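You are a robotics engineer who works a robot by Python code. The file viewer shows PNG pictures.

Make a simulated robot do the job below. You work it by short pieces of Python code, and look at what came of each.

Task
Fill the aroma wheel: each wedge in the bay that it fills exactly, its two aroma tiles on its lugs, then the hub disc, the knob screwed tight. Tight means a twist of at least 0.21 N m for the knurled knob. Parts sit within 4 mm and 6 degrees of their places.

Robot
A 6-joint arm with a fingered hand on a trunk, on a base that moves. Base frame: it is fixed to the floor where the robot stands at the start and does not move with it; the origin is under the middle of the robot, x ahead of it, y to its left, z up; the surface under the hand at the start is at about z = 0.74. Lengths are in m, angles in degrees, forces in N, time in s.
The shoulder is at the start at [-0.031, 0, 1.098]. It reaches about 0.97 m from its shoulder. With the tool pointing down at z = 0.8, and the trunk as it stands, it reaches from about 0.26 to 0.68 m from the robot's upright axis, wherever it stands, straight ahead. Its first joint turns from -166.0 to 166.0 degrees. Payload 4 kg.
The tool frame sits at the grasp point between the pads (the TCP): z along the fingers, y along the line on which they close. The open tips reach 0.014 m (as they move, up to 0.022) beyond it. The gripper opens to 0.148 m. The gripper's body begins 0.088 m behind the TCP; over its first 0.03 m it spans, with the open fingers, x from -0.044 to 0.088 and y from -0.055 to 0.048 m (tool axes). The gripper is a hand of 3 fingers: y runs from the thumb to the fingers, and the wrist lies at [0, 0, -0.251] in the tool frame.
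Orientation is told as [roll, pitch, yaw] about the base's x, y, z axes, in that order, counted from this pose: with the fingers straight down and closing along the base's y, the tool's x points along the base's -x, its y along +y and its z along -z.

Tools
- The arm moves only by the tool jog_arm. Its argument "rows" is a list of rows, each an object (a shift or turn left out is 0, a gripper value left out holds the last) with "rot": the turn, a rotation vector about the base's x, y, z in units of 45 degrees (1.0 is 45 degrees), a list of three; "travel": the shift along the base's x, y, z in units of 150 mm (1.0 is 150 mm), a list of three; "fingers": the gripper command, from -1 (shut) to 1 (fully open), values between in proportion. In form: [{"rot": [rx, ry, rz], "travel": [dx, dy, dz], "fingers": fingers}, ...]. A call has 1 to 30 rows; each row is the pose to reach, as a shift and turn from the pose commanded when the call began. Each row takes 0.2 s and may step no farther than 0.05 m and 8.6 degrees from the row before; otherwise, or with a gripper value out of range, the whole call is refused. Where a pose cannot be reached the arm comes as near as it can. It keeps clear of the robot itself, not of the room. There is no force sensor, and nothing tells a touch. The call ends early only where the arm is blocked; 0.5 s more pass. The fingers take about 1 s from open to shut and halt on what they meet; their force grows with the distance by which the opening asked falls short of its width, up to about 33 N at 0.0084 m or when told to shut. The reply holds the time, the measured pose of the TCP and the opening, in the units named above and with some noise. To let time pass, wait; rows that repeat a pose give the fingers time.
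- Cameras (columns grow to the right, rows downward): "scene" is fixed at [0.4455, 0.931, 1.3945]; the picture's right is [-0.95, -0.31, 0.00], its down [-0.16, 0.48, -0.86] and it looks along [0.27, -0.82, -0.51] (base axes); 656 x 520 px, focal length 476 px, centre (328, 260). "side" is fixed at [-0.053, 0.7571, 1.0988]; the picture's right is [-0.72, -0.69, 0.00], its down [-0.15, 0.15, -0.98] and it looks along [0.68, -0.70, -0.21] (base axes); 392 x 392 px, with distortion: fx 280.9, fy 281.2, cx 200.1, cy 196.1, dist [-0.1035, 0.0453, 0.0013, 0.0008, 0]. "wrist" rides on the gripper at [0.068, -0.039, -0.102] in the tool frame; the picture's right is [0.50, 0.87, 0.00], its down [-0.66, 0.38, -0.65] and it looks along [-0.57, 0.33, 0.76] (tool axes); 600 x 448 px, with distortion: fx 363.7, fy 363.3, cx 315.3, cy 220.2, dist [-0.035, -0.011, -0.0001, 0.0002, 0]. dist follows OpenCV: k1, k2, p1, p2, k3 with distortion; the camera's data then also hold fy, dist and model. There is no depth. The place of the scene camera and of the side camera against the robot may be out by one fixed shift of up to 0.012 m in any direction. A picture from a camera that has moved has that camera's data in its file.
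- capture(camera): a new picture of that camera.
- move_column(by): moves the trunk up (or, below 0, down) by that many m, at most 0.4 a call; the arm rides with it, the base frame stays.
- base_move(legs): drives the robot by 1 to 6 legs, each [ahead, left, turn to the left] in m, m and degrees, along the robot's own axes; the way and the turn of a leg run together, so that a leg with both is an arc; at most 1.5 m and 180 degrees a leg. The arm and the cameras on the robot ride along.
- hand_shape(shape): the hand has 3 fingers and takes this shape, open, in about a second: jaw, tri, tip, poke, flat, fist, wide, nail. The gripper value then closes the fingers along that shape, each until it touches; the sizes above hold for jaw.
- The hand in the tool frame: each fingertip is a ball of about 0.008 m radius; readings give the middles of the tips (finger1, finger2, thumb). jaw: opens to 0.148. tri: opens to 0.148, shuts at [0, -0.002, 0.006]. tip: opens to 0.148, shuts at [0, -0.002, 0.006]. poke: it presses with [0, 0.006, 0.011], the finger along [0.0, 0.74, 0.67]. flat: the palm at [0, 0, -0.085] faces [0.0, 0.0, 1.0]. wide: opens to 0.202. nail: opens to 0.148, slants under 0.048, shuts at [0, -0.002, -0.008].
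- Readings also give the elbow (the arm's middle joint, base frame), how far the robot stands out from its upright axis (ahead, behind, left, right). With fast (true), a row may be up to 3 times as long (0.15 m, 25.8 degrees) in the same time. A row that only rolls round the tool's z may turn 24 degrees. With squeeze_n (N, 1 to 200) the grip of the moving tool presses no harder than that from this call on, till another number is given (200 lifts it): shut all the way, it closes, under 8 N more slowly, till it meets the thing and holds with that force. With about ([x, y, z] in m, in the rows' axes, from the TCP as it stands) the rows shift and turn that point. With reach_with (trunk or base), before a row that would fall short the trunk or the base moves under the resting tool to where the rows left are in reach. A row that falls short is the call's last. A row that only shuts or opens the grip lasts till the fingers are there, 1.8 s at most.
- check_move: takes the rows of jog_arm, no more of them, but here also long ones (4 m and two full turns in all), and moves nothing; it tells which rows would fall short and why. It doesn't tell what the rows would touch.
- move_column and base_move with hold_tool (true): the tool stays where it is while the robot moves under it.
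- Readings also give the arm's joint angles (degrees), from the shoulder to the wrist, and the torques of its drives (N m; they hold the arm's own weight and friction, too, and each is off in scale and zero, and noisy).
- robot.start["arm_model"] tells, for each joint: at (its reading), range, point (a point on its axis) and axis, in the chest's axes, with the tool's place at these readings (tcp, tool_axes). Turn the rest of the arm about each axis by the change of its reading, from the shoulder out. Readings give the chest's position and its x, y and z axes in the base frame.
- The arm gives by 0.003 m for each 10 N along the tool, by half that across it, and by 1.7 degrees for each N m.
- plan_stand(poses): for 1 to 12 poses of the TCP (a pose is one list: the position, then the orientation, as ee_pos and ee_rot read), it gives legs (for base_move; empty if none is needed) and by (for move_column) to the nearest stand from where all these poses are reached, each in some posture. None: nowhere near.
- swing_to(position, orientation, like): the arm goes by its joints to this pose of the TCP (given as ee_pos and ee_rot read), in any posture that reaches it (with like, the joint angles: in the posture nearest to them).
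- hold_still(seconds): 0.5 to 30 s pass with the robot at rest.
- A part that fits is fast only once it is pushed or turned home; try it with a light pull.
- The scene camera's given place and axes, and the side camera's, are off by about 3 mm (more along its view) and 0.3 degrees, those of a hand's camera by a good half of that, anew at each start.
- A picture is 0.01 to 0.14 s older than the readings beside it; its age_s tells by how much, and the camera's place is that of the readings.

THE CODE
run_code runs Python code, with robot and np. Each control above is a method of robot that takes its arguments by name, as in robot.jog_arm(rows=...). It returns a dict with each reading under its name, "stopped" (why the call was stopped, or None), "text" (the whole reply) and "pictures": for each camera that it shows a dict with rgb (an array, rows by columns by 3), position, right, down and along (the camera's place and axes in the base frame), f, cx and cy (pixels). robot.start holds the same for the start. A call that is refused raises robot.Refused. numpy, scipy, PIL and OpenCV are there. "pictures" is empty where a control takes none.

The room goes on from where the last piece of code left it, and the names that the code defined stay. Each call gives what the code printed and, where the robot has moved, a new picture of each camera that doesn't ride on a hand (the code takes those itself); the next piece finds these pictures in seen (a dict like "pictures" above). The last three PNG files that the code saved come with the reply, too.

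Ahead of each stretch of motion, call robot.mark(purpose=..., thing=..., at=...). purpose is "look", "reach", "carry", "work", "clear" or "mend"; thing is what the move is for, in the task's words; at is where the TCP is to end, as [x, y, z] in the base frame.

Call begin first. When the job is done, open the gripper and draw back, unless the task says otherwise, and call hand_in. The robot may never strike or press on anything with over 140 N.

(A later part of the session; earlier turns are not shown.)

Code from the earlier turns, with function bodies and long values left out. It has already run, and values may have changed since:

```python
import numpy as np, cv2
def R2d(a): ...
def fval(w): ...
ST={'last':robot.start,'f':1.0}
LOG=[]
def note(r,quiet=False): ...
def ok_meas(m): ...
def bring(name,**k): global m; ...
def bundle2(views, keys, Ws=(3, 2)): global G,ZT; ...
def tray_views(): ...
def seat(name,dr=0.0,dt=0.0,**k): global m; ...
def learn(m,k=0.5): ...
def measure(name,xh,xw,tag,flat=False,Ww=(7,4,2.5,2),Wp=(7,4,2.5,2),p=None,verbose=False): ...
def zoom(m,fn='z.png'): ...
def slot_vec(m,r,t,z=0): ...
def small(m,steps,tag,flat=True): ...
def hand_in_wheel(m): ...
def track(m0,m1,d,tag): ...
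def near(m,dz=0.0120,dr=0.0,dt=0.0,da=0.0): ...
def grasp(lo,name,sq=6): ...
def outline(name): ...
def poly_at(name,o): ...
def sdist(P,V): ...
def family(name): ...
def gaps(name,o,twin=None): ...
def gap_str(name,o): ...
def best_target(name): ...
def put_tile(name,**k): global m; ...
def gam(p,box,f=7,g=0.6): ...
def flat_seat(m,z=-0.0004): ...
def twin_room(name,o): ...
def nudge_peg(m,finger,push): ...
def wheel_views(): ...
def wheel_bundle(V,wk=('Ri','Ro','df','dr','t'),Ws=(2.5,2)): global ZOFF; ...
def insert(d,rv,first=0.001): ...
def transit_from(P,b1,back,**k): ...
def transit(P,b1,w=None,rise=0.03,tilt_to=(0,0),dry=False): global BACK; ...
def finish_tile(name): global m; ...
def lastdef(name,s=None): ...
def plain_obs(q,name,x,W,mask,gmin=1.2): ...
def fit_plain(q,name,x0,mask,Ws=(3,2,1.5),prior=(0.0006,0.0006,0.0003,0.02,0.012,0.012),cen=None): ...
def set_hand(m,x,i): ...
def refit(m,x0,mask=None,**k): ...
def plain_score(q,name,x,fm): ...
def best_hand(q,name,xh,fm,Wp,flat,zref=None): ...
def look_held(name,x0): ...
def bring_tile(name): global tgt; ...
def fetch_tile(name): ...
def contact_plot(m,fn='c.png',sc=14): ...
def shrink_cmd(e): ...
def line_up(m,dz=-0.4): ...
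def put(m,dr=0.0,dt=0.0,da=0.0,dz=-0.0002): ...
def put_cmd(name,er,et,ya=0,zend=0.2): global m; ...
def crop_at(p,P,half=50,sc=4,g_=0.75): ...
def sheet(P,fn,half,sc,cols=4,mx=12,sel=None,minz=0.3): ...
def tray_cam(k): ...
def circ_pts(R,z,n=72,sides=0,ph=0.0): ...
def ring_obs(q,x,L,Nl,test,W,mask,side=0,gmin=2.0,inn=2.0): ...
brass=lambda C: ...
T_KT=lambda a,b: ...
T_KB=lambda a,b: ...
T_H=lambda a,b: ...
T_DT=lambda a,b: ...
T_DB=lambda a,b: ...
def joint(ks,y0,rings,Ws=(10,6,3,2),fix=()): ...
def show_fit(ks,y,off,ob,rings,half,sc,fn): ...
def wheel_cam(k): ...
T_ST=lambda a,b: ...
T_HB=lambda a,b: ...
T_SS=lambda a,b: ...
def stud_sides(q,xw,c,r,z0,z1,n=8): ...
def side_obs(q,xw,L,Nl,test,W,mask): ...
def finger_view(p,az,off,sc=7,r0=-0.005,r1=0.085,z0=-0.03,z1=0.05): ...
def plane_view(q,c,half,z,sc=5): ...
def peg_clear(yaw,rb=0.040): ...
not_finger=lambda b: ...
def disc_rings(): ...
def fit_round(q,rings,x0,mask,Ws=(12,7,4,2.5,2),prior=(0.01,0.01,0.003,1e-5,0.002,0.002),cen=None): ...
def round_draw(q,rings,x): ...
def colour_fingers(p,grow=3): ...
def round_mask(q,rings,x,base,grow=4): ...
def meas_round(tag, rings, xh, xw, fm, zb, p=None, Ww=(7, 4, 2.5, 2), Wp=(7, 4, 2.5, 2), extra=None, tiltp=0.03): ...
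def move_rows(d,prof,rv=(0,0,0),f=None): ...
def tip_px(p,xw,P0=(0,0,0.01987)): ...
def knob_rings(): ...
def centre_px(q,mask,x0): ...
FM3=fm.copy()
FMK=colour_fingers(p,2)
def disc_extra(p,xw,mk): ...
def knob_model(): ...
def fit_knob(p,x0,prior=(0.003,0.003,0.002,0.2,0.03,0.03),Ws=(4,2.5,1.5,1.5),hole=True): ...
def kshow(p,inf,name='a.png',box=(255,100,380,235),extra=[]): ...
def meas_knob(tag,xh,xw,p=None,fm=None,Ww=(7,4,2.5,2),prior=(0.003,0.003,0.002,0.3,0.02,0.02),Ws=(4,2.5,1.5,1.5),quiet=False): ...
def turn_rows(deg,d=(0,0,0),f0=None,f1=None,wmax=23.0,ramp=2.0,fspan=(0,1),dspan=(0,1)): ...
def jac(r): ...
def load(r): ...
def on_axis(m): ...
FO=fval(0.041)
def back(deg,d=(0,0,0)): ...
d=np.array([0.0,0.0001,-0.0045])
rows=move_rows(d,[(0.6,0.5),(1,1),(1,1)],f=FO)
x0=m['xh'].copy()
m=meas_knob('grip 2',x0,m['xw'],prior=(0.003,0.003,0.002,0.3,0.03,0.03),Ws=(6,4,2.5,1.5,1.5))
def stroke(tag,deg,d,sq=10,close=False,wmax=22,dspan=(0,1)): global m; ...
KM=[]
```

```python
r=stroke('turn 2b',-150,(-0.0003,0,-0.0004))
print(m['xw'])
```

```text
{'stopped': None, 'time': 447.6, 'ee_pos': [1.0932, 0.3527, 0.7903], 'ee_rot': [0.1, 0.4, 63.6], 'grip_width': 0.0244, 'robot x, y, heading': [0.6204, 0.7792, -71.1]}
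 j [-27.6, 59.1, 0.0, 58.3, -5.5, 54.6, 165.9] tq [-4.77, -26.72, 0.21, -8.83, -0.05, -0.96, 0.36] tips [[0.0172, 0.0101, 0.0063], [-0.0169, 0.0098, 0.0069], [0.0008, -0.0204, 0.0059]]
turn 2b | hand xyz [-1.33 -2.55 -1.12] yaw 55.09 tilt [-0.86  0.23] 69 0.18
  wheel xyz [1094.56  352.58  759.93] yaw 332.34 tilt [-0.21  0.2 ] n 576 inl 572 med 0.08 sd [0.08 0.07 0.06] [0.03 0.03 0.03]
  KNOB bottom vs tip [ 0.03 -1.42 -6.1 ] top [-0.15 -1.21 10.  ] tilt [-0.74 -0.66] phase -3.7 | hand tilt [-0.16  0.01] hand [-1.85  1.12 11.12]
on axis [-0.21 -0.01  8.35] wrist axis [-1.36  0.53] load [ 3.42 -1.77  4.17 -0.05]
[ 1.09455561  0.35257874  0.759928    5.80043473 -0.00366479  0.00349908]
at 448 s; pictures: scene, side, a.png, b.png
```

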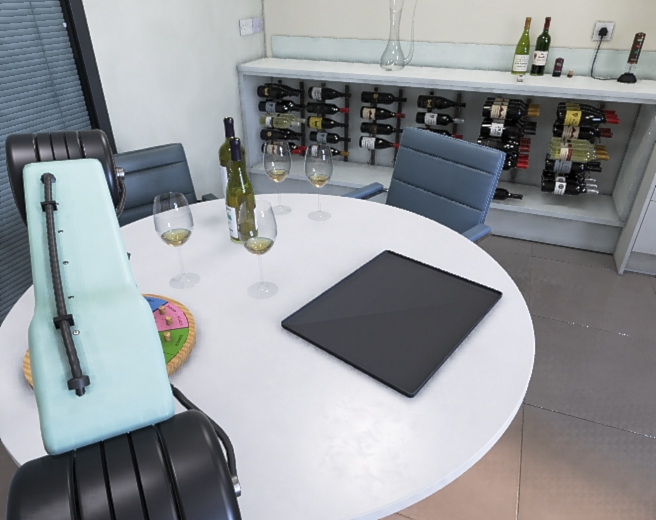

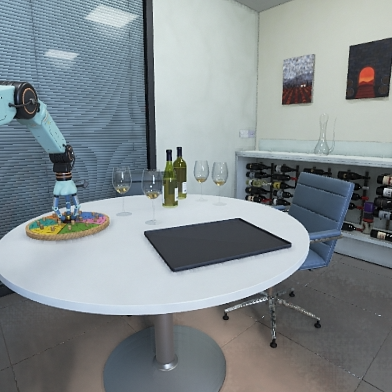

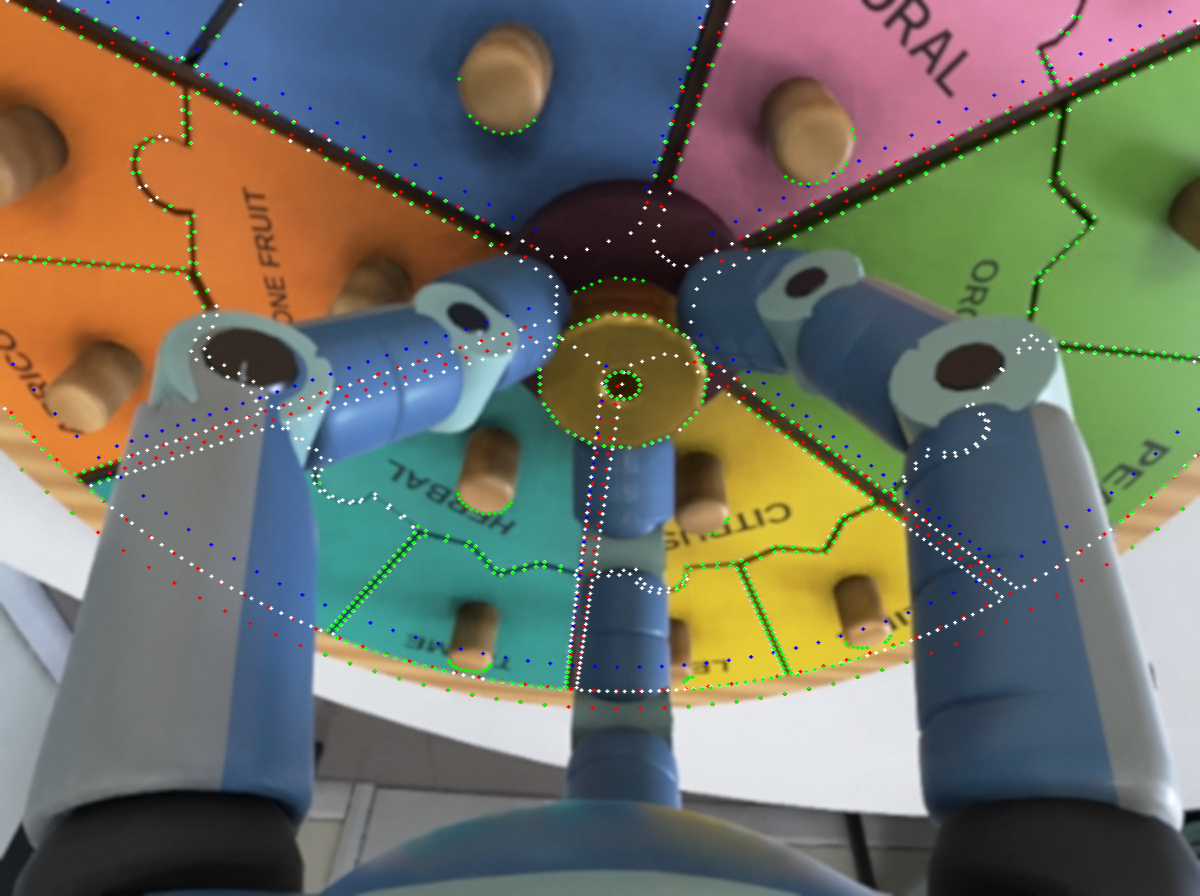

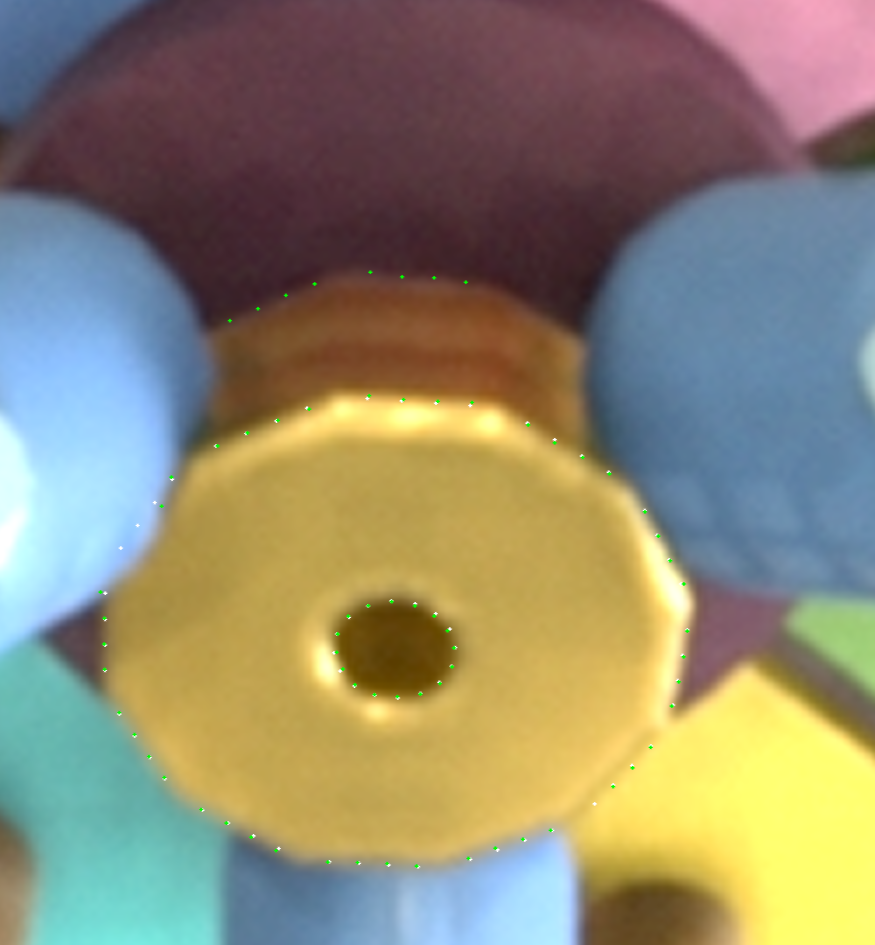

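```python
def back_meas(tag,deg,d=(0,0,0)):
    global m
    r=back(deg,d)
    m=meas_knob(tag,m['xh'],m['xw'],fm=cv2.bitwise_or(FM3,FMK),prior=(0.003,0.003,0.002,0.3,0.03,0.03),Ww=(14,9,5,2.5,2),Ws=(6,4,2.5,1.5,1.5));m['im'].save('a.png');kshow(m['p'],m['ik'],'b.png')
    ya=np.radians(r['ee_rot'][2]);m['axis']=m['hand'][:2]-R2d(ya)@[0.00031,0.0007]
    print('on axis',np.round(on_axis(m)*1000,2),'wrist axis',np.round(m['axis']*1000,2),'load',np.round(load(LOG[-1]),2));KM.append(m);return r
r=back_meas('back 2',330)
```

```text
{'stopped': None, 'time': 452.6, 'ee_pos': [1.0944, 0.352, 0.7904], 'ee_rot': [-0.1, 0.2, 33.4], 'grip_width': 0.0414, 'robot x, y, heading': [0.6204, 0.7791, -71.1]}
 j [-27.5, 59.4, 0.0, 57.6, -5.2, 55.2, -164.3] tq [-3.64, -23.11, 0.35, -6.17, -0.11, -0.1, 0.32] tips [[0.0253, 0.0145, 0.0063], [-0.0238, 0.0139, 0.0062], [0.0006, -0.0284, 0.0058]]
back 2 | hand xyz [-1.68 -1.51 -2.31] yaw 55.66 tilt [-1.07 -0.55] 66 0.14
  wheel xyz [1095.12  353.01  758.27] yaw 332.26 tilt [-0.25  0.11] n 506 inl 503 med 0.08 sd [0.09 0.08 0.08] [0.04 0.03 0.04]
  KNOB bottom vs tip [-0.32 -1.42 -5.85] top [-0.62 -1.29 10.25] tilt [-0.46 -1.07] phase -3.1 | hand tilt [ 0.14 -0.02] hand [-0.05  0.89 12.57]
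on axis [ 0.03 -0.01  8.29] wrist axis [0.08 0.14] load [ 0.32 -0.11  0.06 -0.02]
at 453 s; pictures: scene, side, a.png, b.png
```

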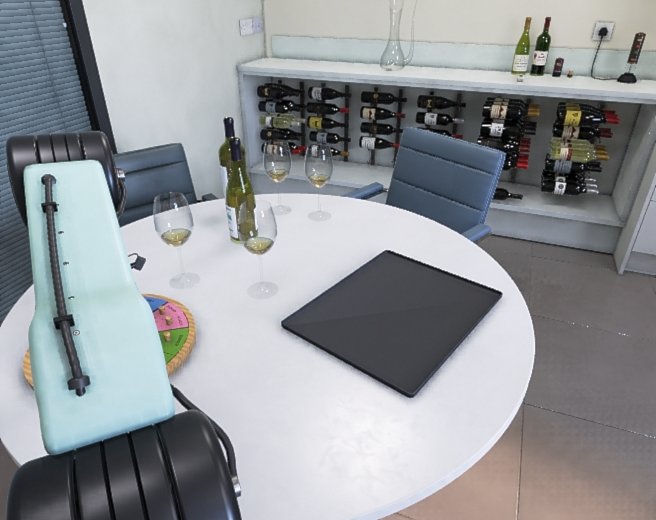

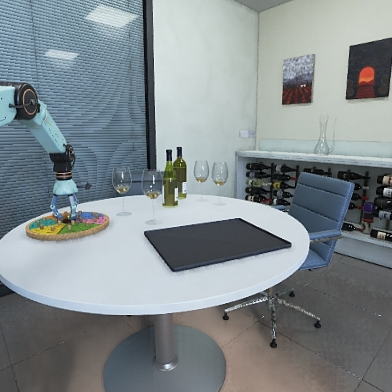

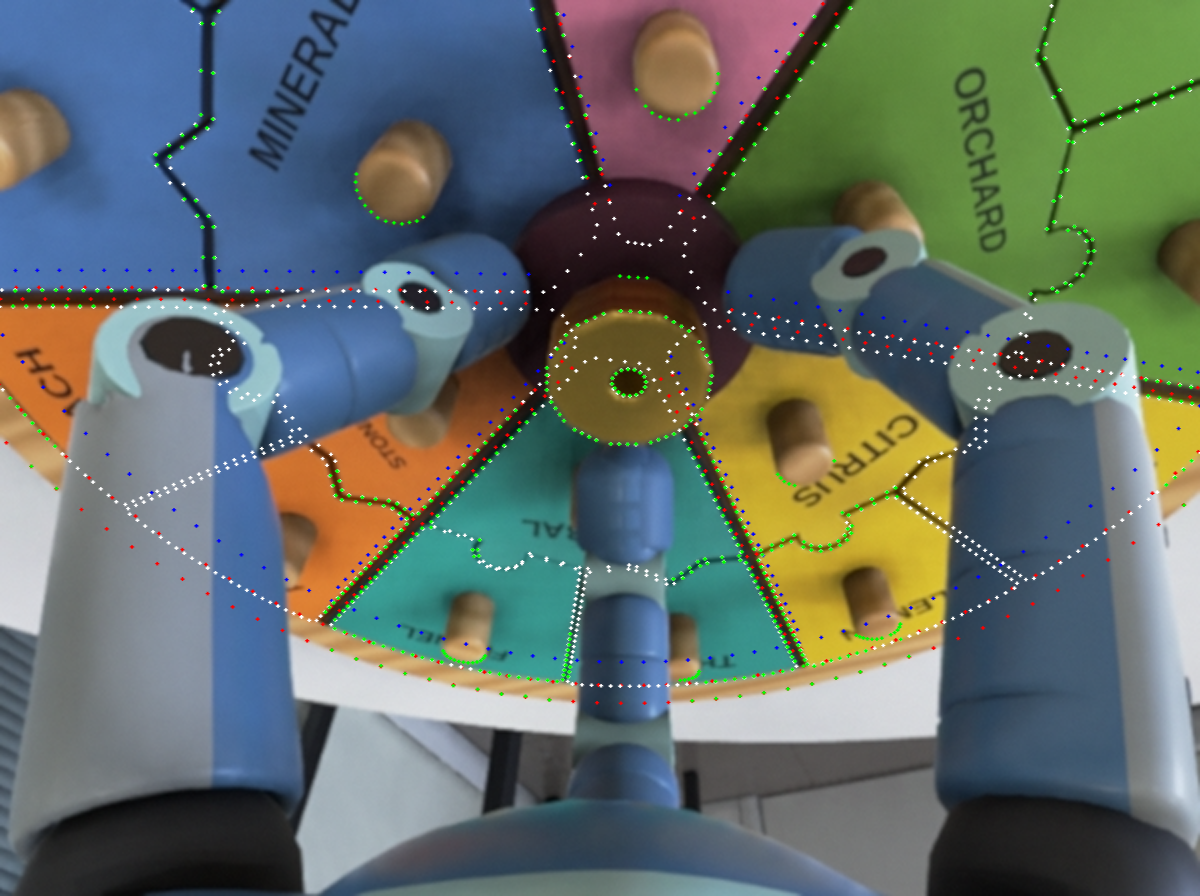

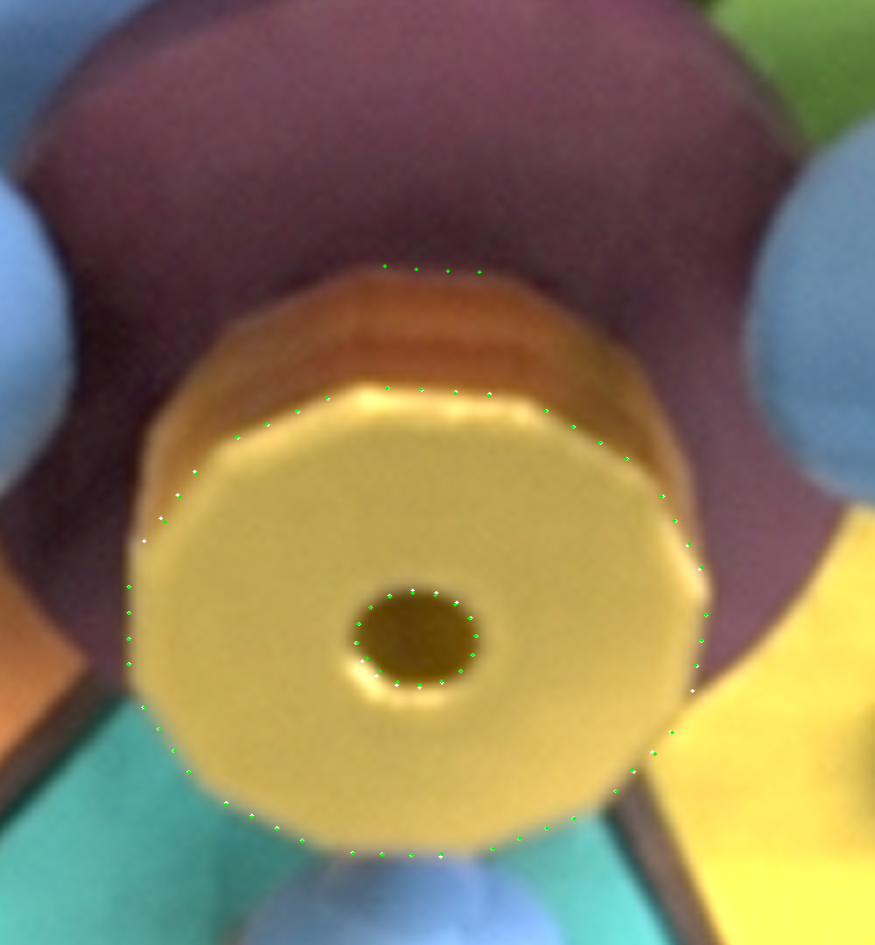

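```python
r=stroke('turn 3',-330,(0,0,-0.0009),sq=8,close=True)
```

```text
{'stopped': None, 'time': 457.5, 'ee_pos': [1.0946, 0.3511, 0.7885], 'ee_rot': [-0.1, 0.2, 63.4], 'grip_width': 0.0252, 'robot x, y, heading': [0.6204, 0.7792, -71.1]}
 j [-27.4, 59.4, 0.0, 57.8, -5.1, 54.8, 165.7] tq [-3.41, -23.25, 0.47, -5.04, -0.24, -0.02, 0.34] tips [[0.0182, 0.0113, 0.0059], [-0.018, 0.0102, 0.0067], [0.0008, -0.0189, 0.0055]]
turn 3 | hand xyz [-0.66 -1.03 -1.3 ] yaw 55.06 tilt [-0.97  0.36] 71 0.18
  wheel xyz [1095.85  352.31  759.85] yaw 331.85 tilt [-0.22  0.1 ] n 575 inl 573 med 0.08 sd [0.08 0.07 0.06] [0.03 0.03 0.03]
  KNOB bottom vs tip [ 0.08 -1.47 -6.93] top [-0.14 -1.27  9.17] tilt [-0.69 -0.78] phase -3.5 | hand tilt [ 0.07 -0.08] hand [-0.77 -0.22 10.47]
on axis [-0.2  -0.01  7.47] wrist axis [-0.28 -0.81] load [-0.32 -0.08 -0.82 -0.03]
at 457 s; pictures: scene, side, a.png, b.png
```

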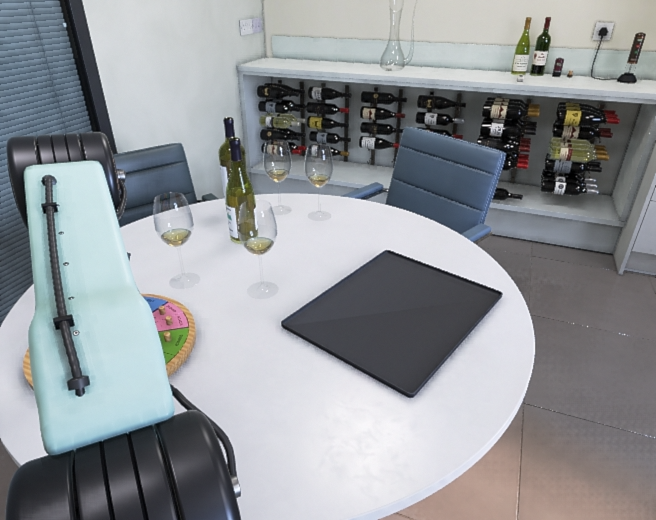

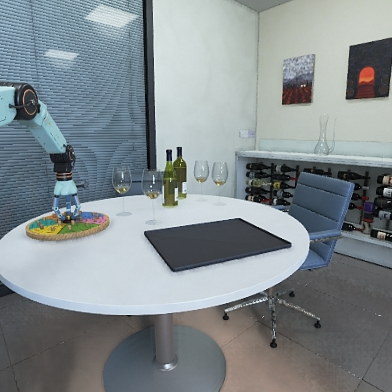

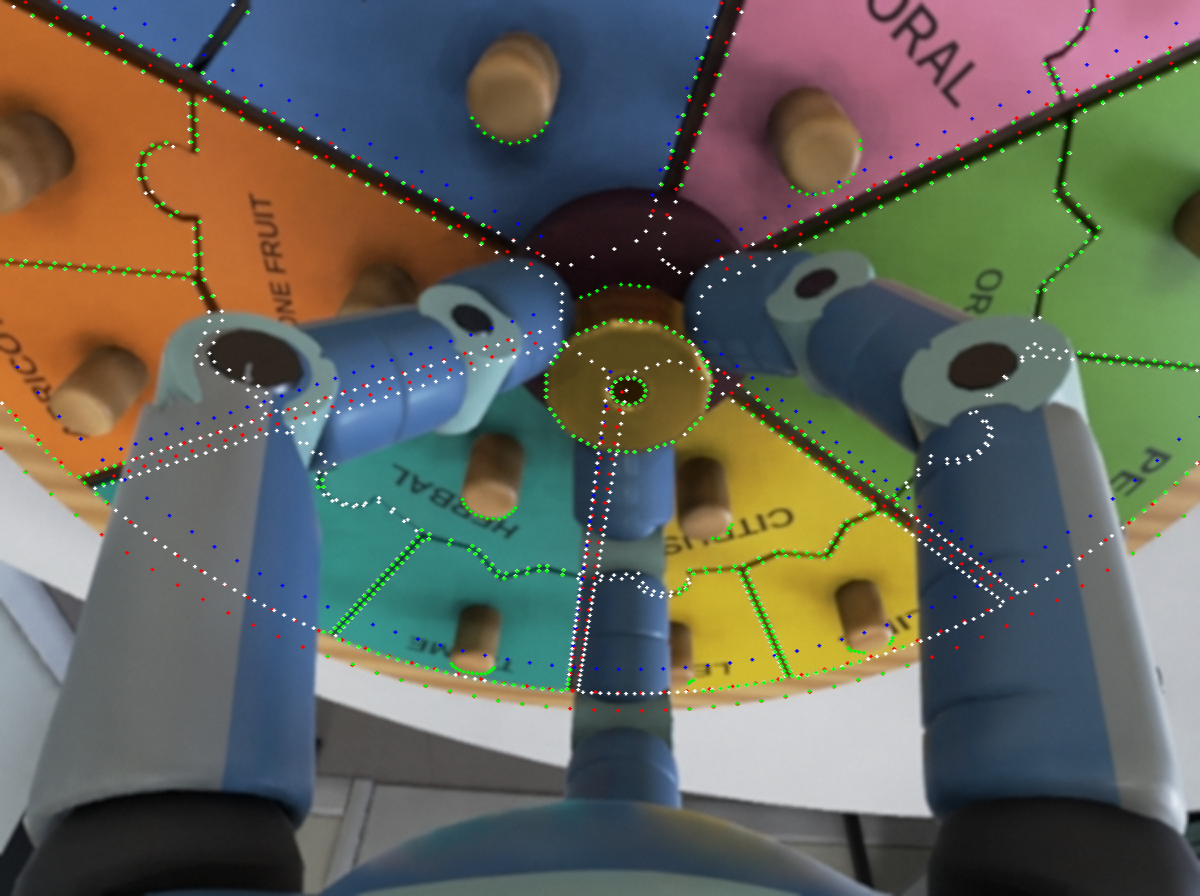

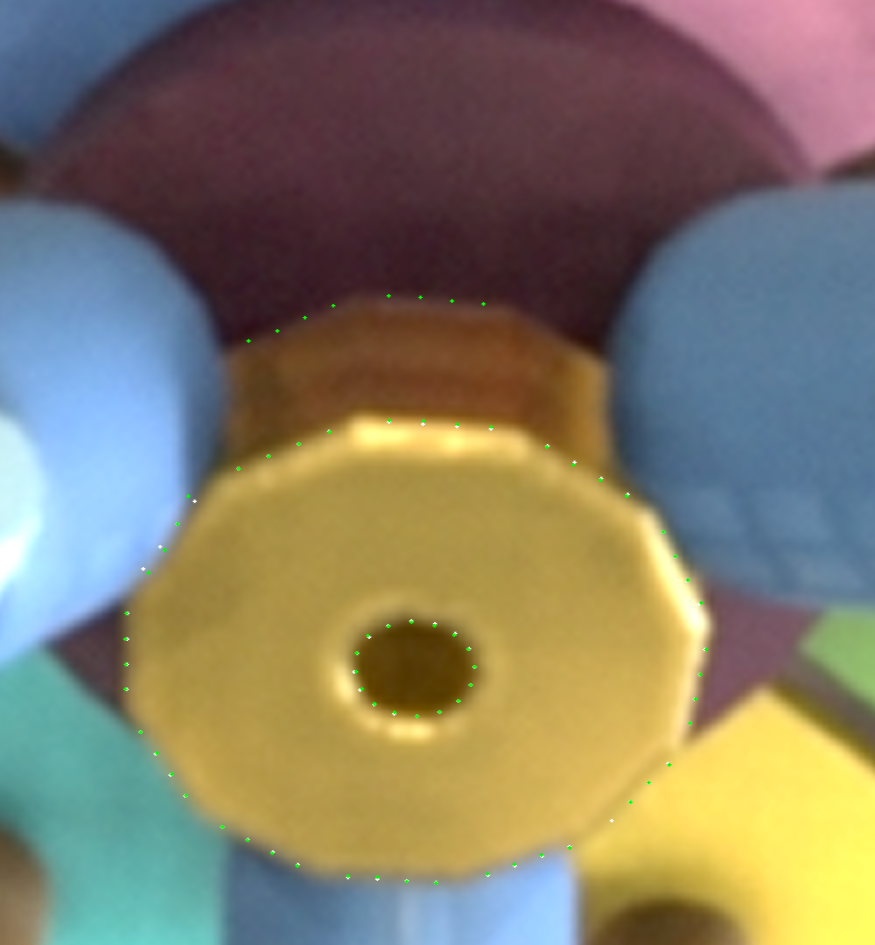

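```python
def back(deg,d=(0,0,0)):
    up=np.array([0,0,d[2]]);t=lambda a:[float(v) for v in a/0.15]
    rows=[{'fingers':FO,'travel':t(up*0.6)},{'fingers':FO,'travel':t(up)}]
    for r_ in turn_rows(deg,(d[0],d[1],0),f0=FO,wmax=23.5):
        r_['travel'][2]=float(d[2]/0.15);rows.append(r_)
    r=note(robot.jog_arm(rows=rows,squeeze_n=10));ST['f']=FO;return r
r=back_meas('back 3',330,(0,0.0001,0.0008))
```

```text
{'stopped': None, 'time': 462.1, 'ee_pos': [1.0955, 0.3534, 0.7907], 'ee_rot': [0.1, 0.2, 33.7], 'grip_width': 0.0407, 'robot x, y, heading': [0.6204, 0.7791, -71.1]}
 j [-27.6, 59.7, 0.0, 57.2, -5.3, 55.6, -164.3] tq [-4.02, -23.29, 0.49, -5.87, -0.2, 0.03, 0.34] tips [[0.025, 0.0149, 0.0062], [-0.0239, 0.0139, 0.0061], [-0.0004, -0.0289, 0.0062]]
back 3 | hand xyz [-1.72 -1.37 -2.01] yaw 55.22 tilt [-1.24 -0.63] 69 0.2
  wheel xyz [1094.39  351.51  759.28] yaw 332.43 tilt [-0.15  0.25] n 492 inl 487 med 0.07 sd [0.08 0.08 0.08] [0.04 0.03 0.04]
  KNOB bottom vs tip [-0.27 -1.42 -6.76] top [-0.59 -1.3   9.33] tilt [-0.44 -1.12] phase -3.6 | hand tilt [0.24 0.09] hand [ 0.09  0.78 11.35]
on axis [ 0.04 -0.02  7.39] wrist axis [0.23 0.03] load [ 0.01  0.37  0.42 -0.02]
at 462 s; pictures: scene, side, a.png, b.png
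```

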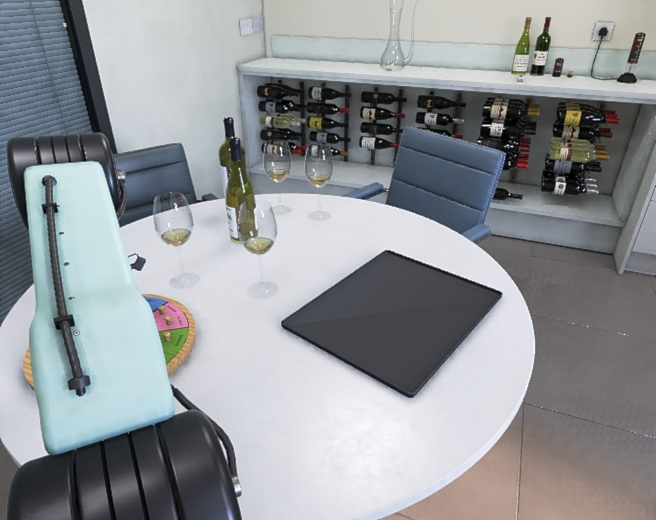

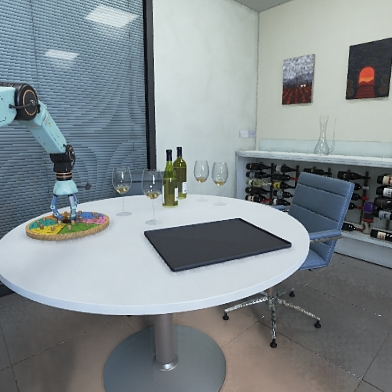

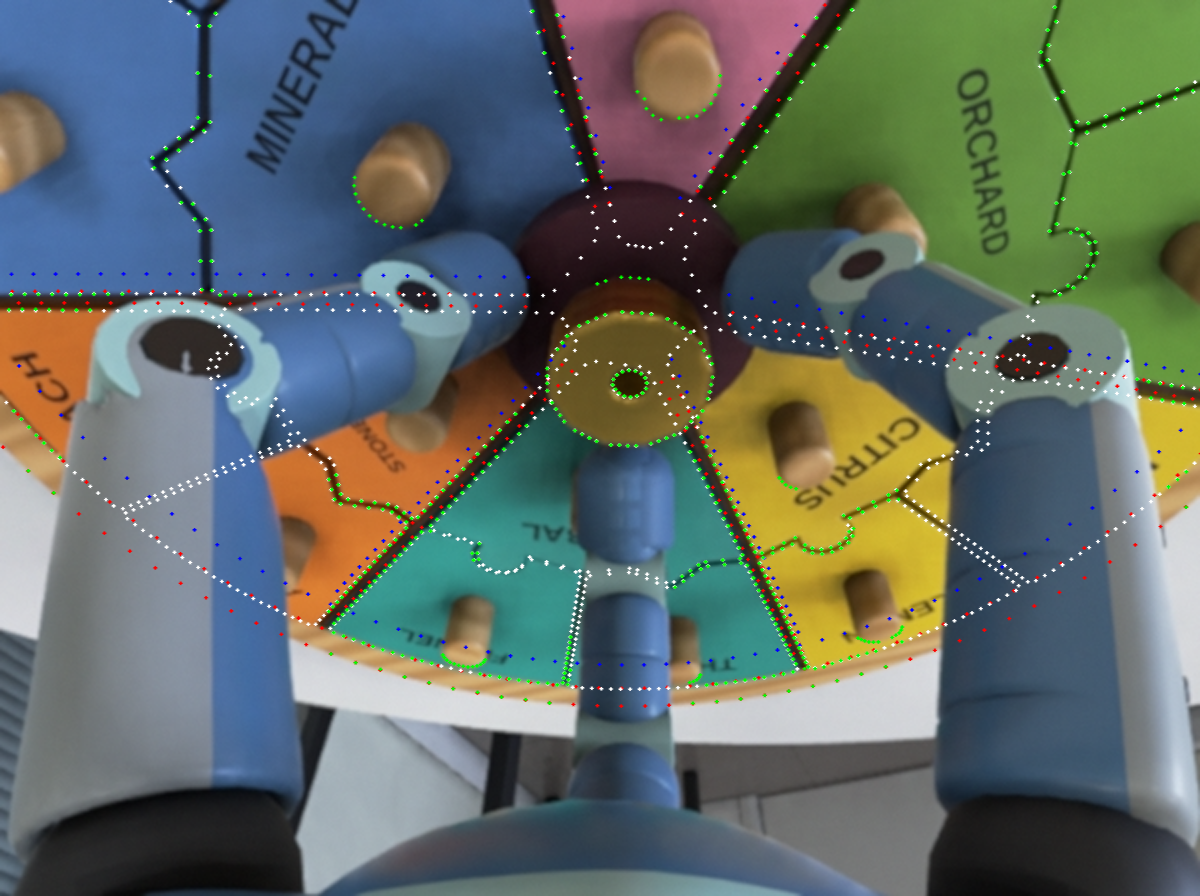

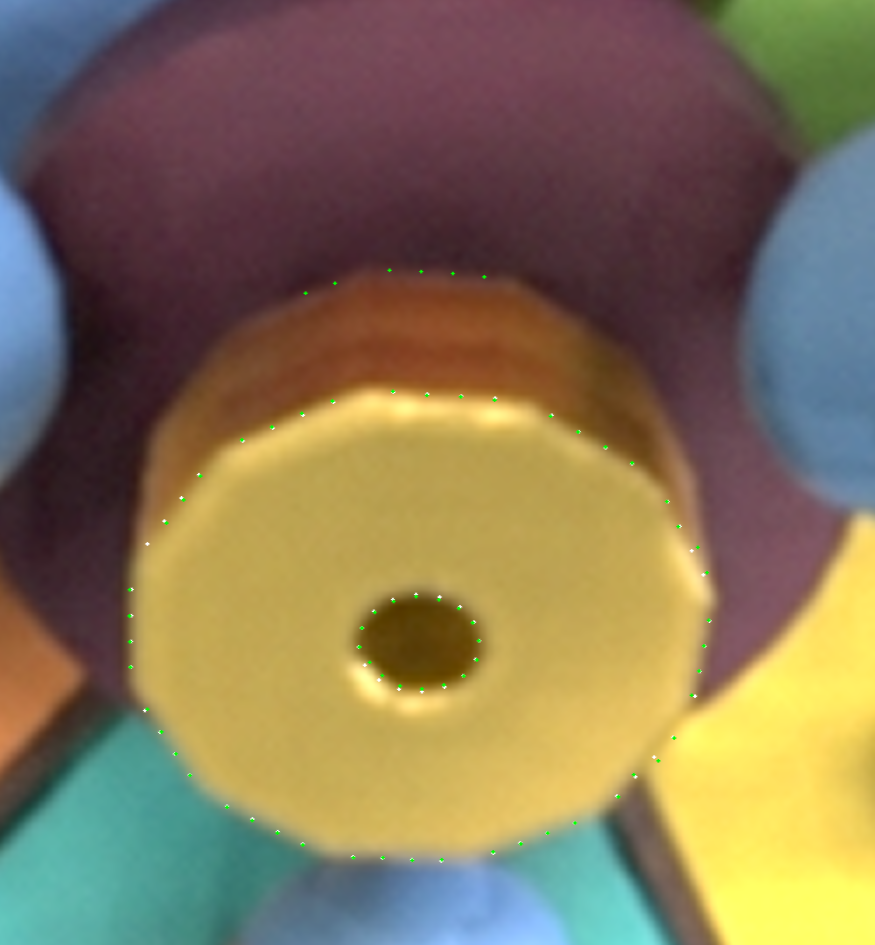

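```python
def run_down(tag,sq=5,n=3,deg=-110,dz=-0.0001,close=True):
    for i in range(n):
        y0=m['xh'][3]
        r=stroke('%s%s'%(tag,'abcdef'[i]),deg,(0,0,dz),sq=sq,close=close and i==0)
        tq=r['joint torques'][6]-0.30;dy=np.degrees(m['xh'][3]-y0);wy=np.degrees(m['xw'][3])
        print('>>> twist %.2f  knob in hand %+.1f  wheel yaw %.1f'%(tq,dy,wy))
        if tq>0.11 or abs(dy)>4 or abs(wy-332.2)>1.5 or r['stopped']: print('STOP');break
run_down('turn 4')
```

```text
{'stopped': None, 'time': 465.0, 'ee_pos': [1.0942, 0.3511, 0.7901], 'ee_rot': [-0.4, 0.5, -76.7], 'grip_width': 0.0232, 'robot x, y, heading': [0.6204, 0.7791, -71.1]}
 j [-27.4, 60.1, 0.0, 56.3, -4.9, 56.5, -54.4] tq [-5.49, -23.91, 0.23, -6.08, 0.57, -0.21, 0.33] tips [[0.0177, 0.0093, 0.0062], [-0.0177, 0.0091, 0.0058], [0.0002, -0.0203, 0.0054]]
turn 4a | hand xyz [-1.42 -1.91 -2.61] yaw 55.71 tilt [1.15 0.08] 68 0.28
  wheel xyz [1092.56  351.9   760.29] yaw 331.85 tilt [0.49 0.26] n 535 inl 527 med 0.08 sd [0.1  0.09 0.08] [0.04 0.03 0.03]
  KNOB bottom vs tip [-0.34  0.65 -7.48] top [-0.58  0.58  8.62] tilt [ 0.22 -0.85] phase 7.1 | hand tilt [-0.12  0.25] hand [ 1.61 -0.36 11.22]
on axis [-0.03 -0.02  7.46] wrist axis [ 0.86 -0.22] load [ 2.46  1.8   0.65 -0.05]
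>>> twist 0.03  knob in hand +0.5  wheel yaw 331.9
{'stopped': None, 'time': 466.7, 'ee_pos': [1.0934, 0.3532, 0.7896], 'ee_rot': [-0.3, 0.2, 173.1], 'grip_width': 0.0229, 'robot x, y, heading': [0.6204, 0.7792, -71.1]}
 j [-27.3, 59.5, 0.0, 57.7, -4.6, 55.1, 55.3] tq [-4.67, -24.29, 0.43, -7.41, 0.25, -0.87, 0.36] tips [[0.0177, 0.0093, 0.0062], [-0.0177, 0.0091, 0.0058], [0.0002, -0.0203, 0.0054]]
turn 4b | hand xyz [-0.85 -1.36 -2.87] yaw 54.73 tilt [-0.99 -0.18] 72 0.11
  wheel xyz [1093.4   354.5   760.26] yaw 331.72 tilt [ 0.08 -0.18] n 510 inl 496 med 0.08 sd [0.09 0.07 0.06] [0.04 0.03 0.03]
  KNOB bottom vs tip [ 0.44  0.45 -8.  ] top [0.46 0.14 8.1 ] tilt [1.11 0.07] phase -13.7 | hand tilt [0.1  0.01] hand [-0.55 -1.11 10.96]
on axis [ 0.02 -0.04  7.44] wrist axis [-0.15 -0.46] load [ 3.55 -1.05  0.36 -0.07]
>>> twist 0.06  knob in hand -1.0  wheel yaw 331.7
{'stopped': None, 'time': 468.4, 'ee_pos': [1.0942, 0.3533, 0.7892], 'ee_rot': [-0.1, 0.3, 63.3], 'grip_width': 0.0231, 'robot x, y, heading': [0.6205, 0.7792, -71.1]}
 j [-27.5, 59.4, 0.0, 57.9, -5.3, 54.8, 166.0] tq [-1.57, -25.56, 0.31, -6.46, -0.55, 0.09, 0.38] tips [[0.0177, 0.0093, 0.0062], [-0.0172, 0.0102, 0.0055], [0.0002, -0.0203, 0.0054]]
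turn 4c | hand xyz [-1.54 -0.79 -2.25] yaw 57.13 tilt [-0.72  0.6 ] 69 0.2
  wheel xyz [1094.38  351.95  760.83] yaw 331.67 tilt [-0.24 -0.02] n 576 inl 572 med 0.08 sd [0.08 0.07 0.06] [0.04 0.03 0.03]
  KNOB bottom vs tip [-0.05 -1.59 -7.68] top [-0.15 -1.35  8.42] tilt [-0.86 -0.34] phase -1.3 | hand tilt [0.   0.03] hand [-0.16  0.39 10.67]
on axis [-0.22 -0.01  6.59] wrist axis [ 0.33 -0.2 ] load [-2.13 -1.61  3.02 -0.1 ]
>>> twist 0.08  knob in hand +2.4  wheel yaw 331.7
at 468 s; pictures: scene, side, a.png, b.png
```

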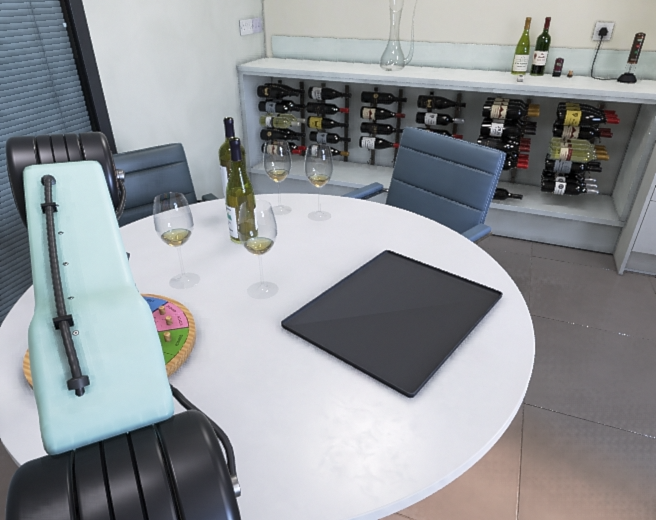

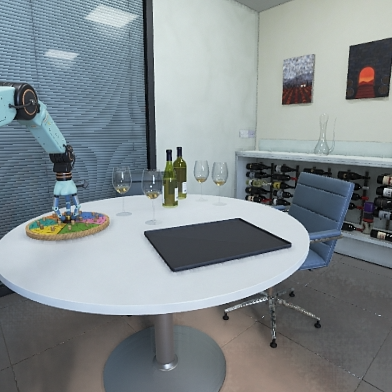

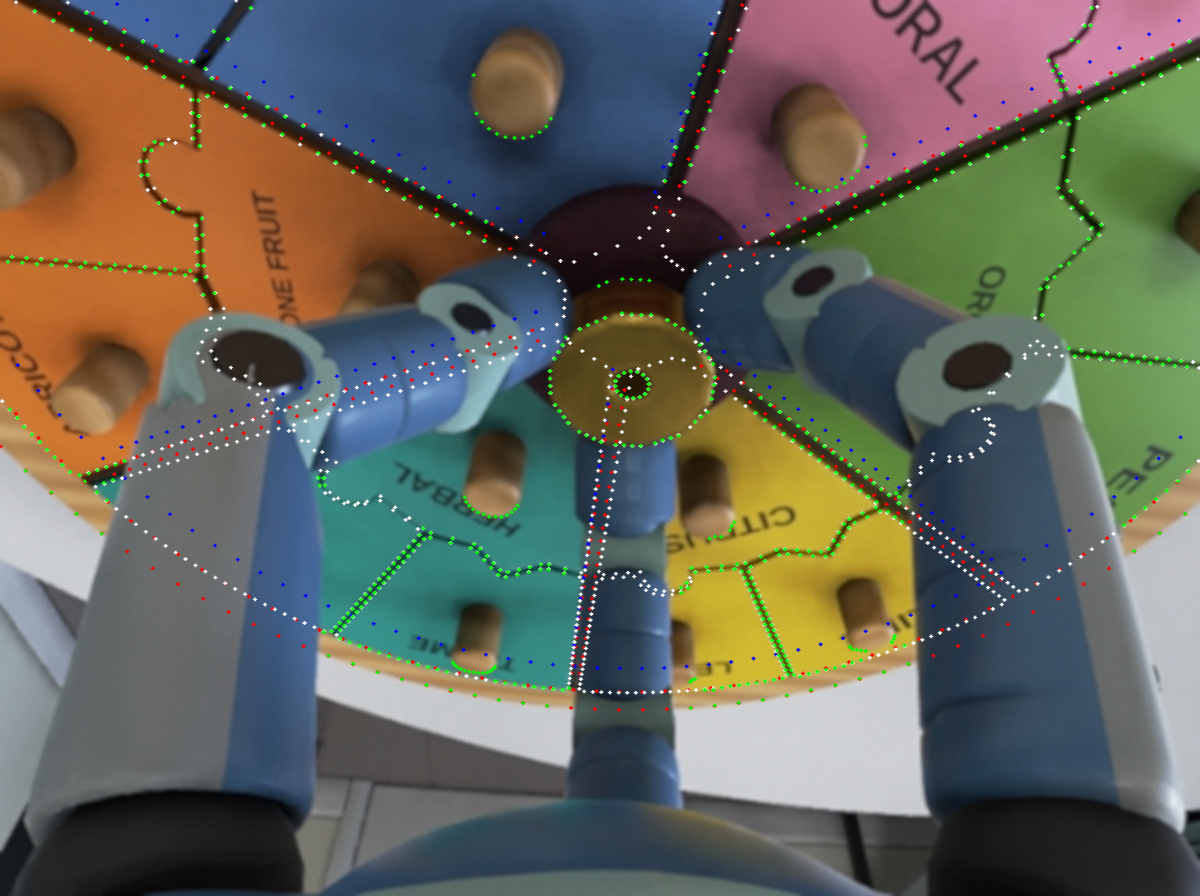

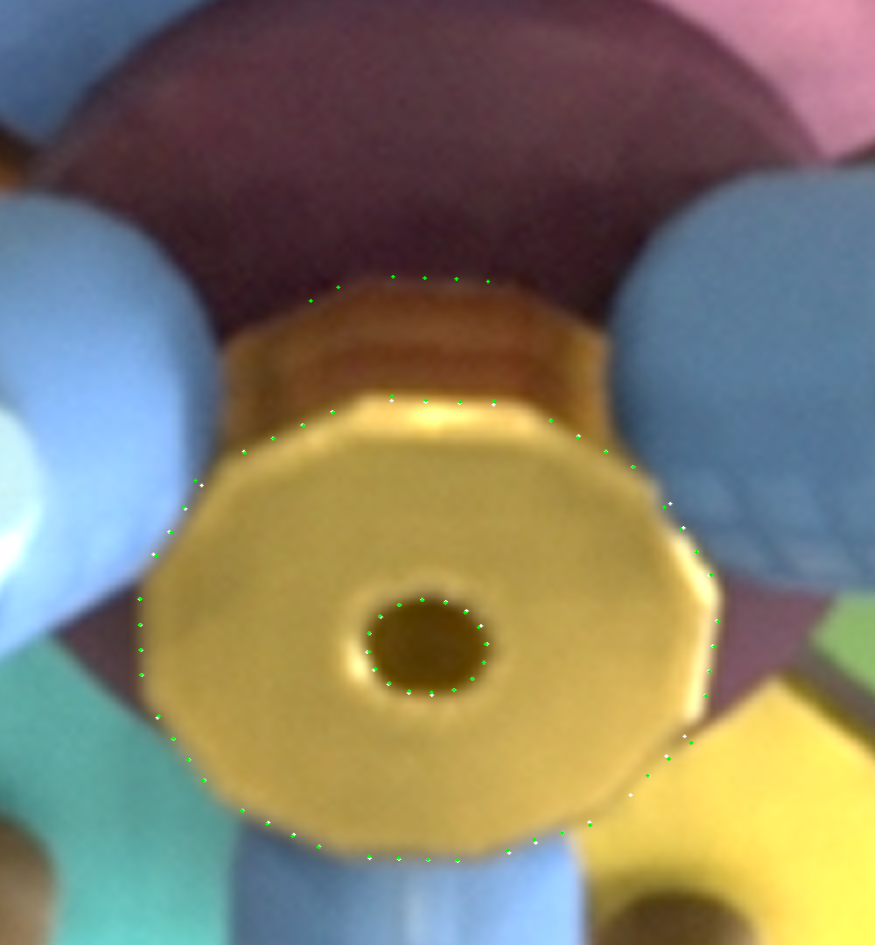

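```python
r=back_meas('back 4',330,(0,0,0.0003))
```

```text
{'stopped': None, 'time': 473.1, 'ee_pos': [1.0937, 0.3514, 0.7909], 'ee_rot': [-0.1, 0.3, 33.6], 'grip_width': 0.0417, 'robot x, y, heading': [0.6204, 0.7791, -71.1]}
 j [-27.5, 59.3, 0.0, 57.7, -5.3, 55.2, -164.4] tq [-3.71, -22.73, 0.24, -5.93, -0.2, -0.03, 0.23] tips [[0.0253, 0.0148, 0.006], [-0.0256, 0.0134, 0.0057], [-0.0001, -0.0297, 0.0064]]
back 4 | hand xyz [-1.26 -1.44 -4.17] yaw 56.17 tilt [-0.97 -0.54] 67 0.2
  wheel xyz [1094.07  351.7   758.35] yaw 332.29 tilt [-0.21  0.21] n 508 inl 504 med 0.07 sd [0.08 0.08 0.08] [0.04 0.03 0.04]
  KNOB bottom vs tip [-0.3  -1.39 -7.73] top [-0.57 -1.26  8.37] tilt [-0.46 -0.96] phase -2.5 | hand tilt [0.05 0.03] hand [-0.32  0.63 12.54]
on axis [ 0.05 -0.02  6.44] wrist axis [-0.19 -0.13] load [ 0.07  0.02 -0.35  0.07]
at 473 s; pictures: scene, side, a.png, b.png
```

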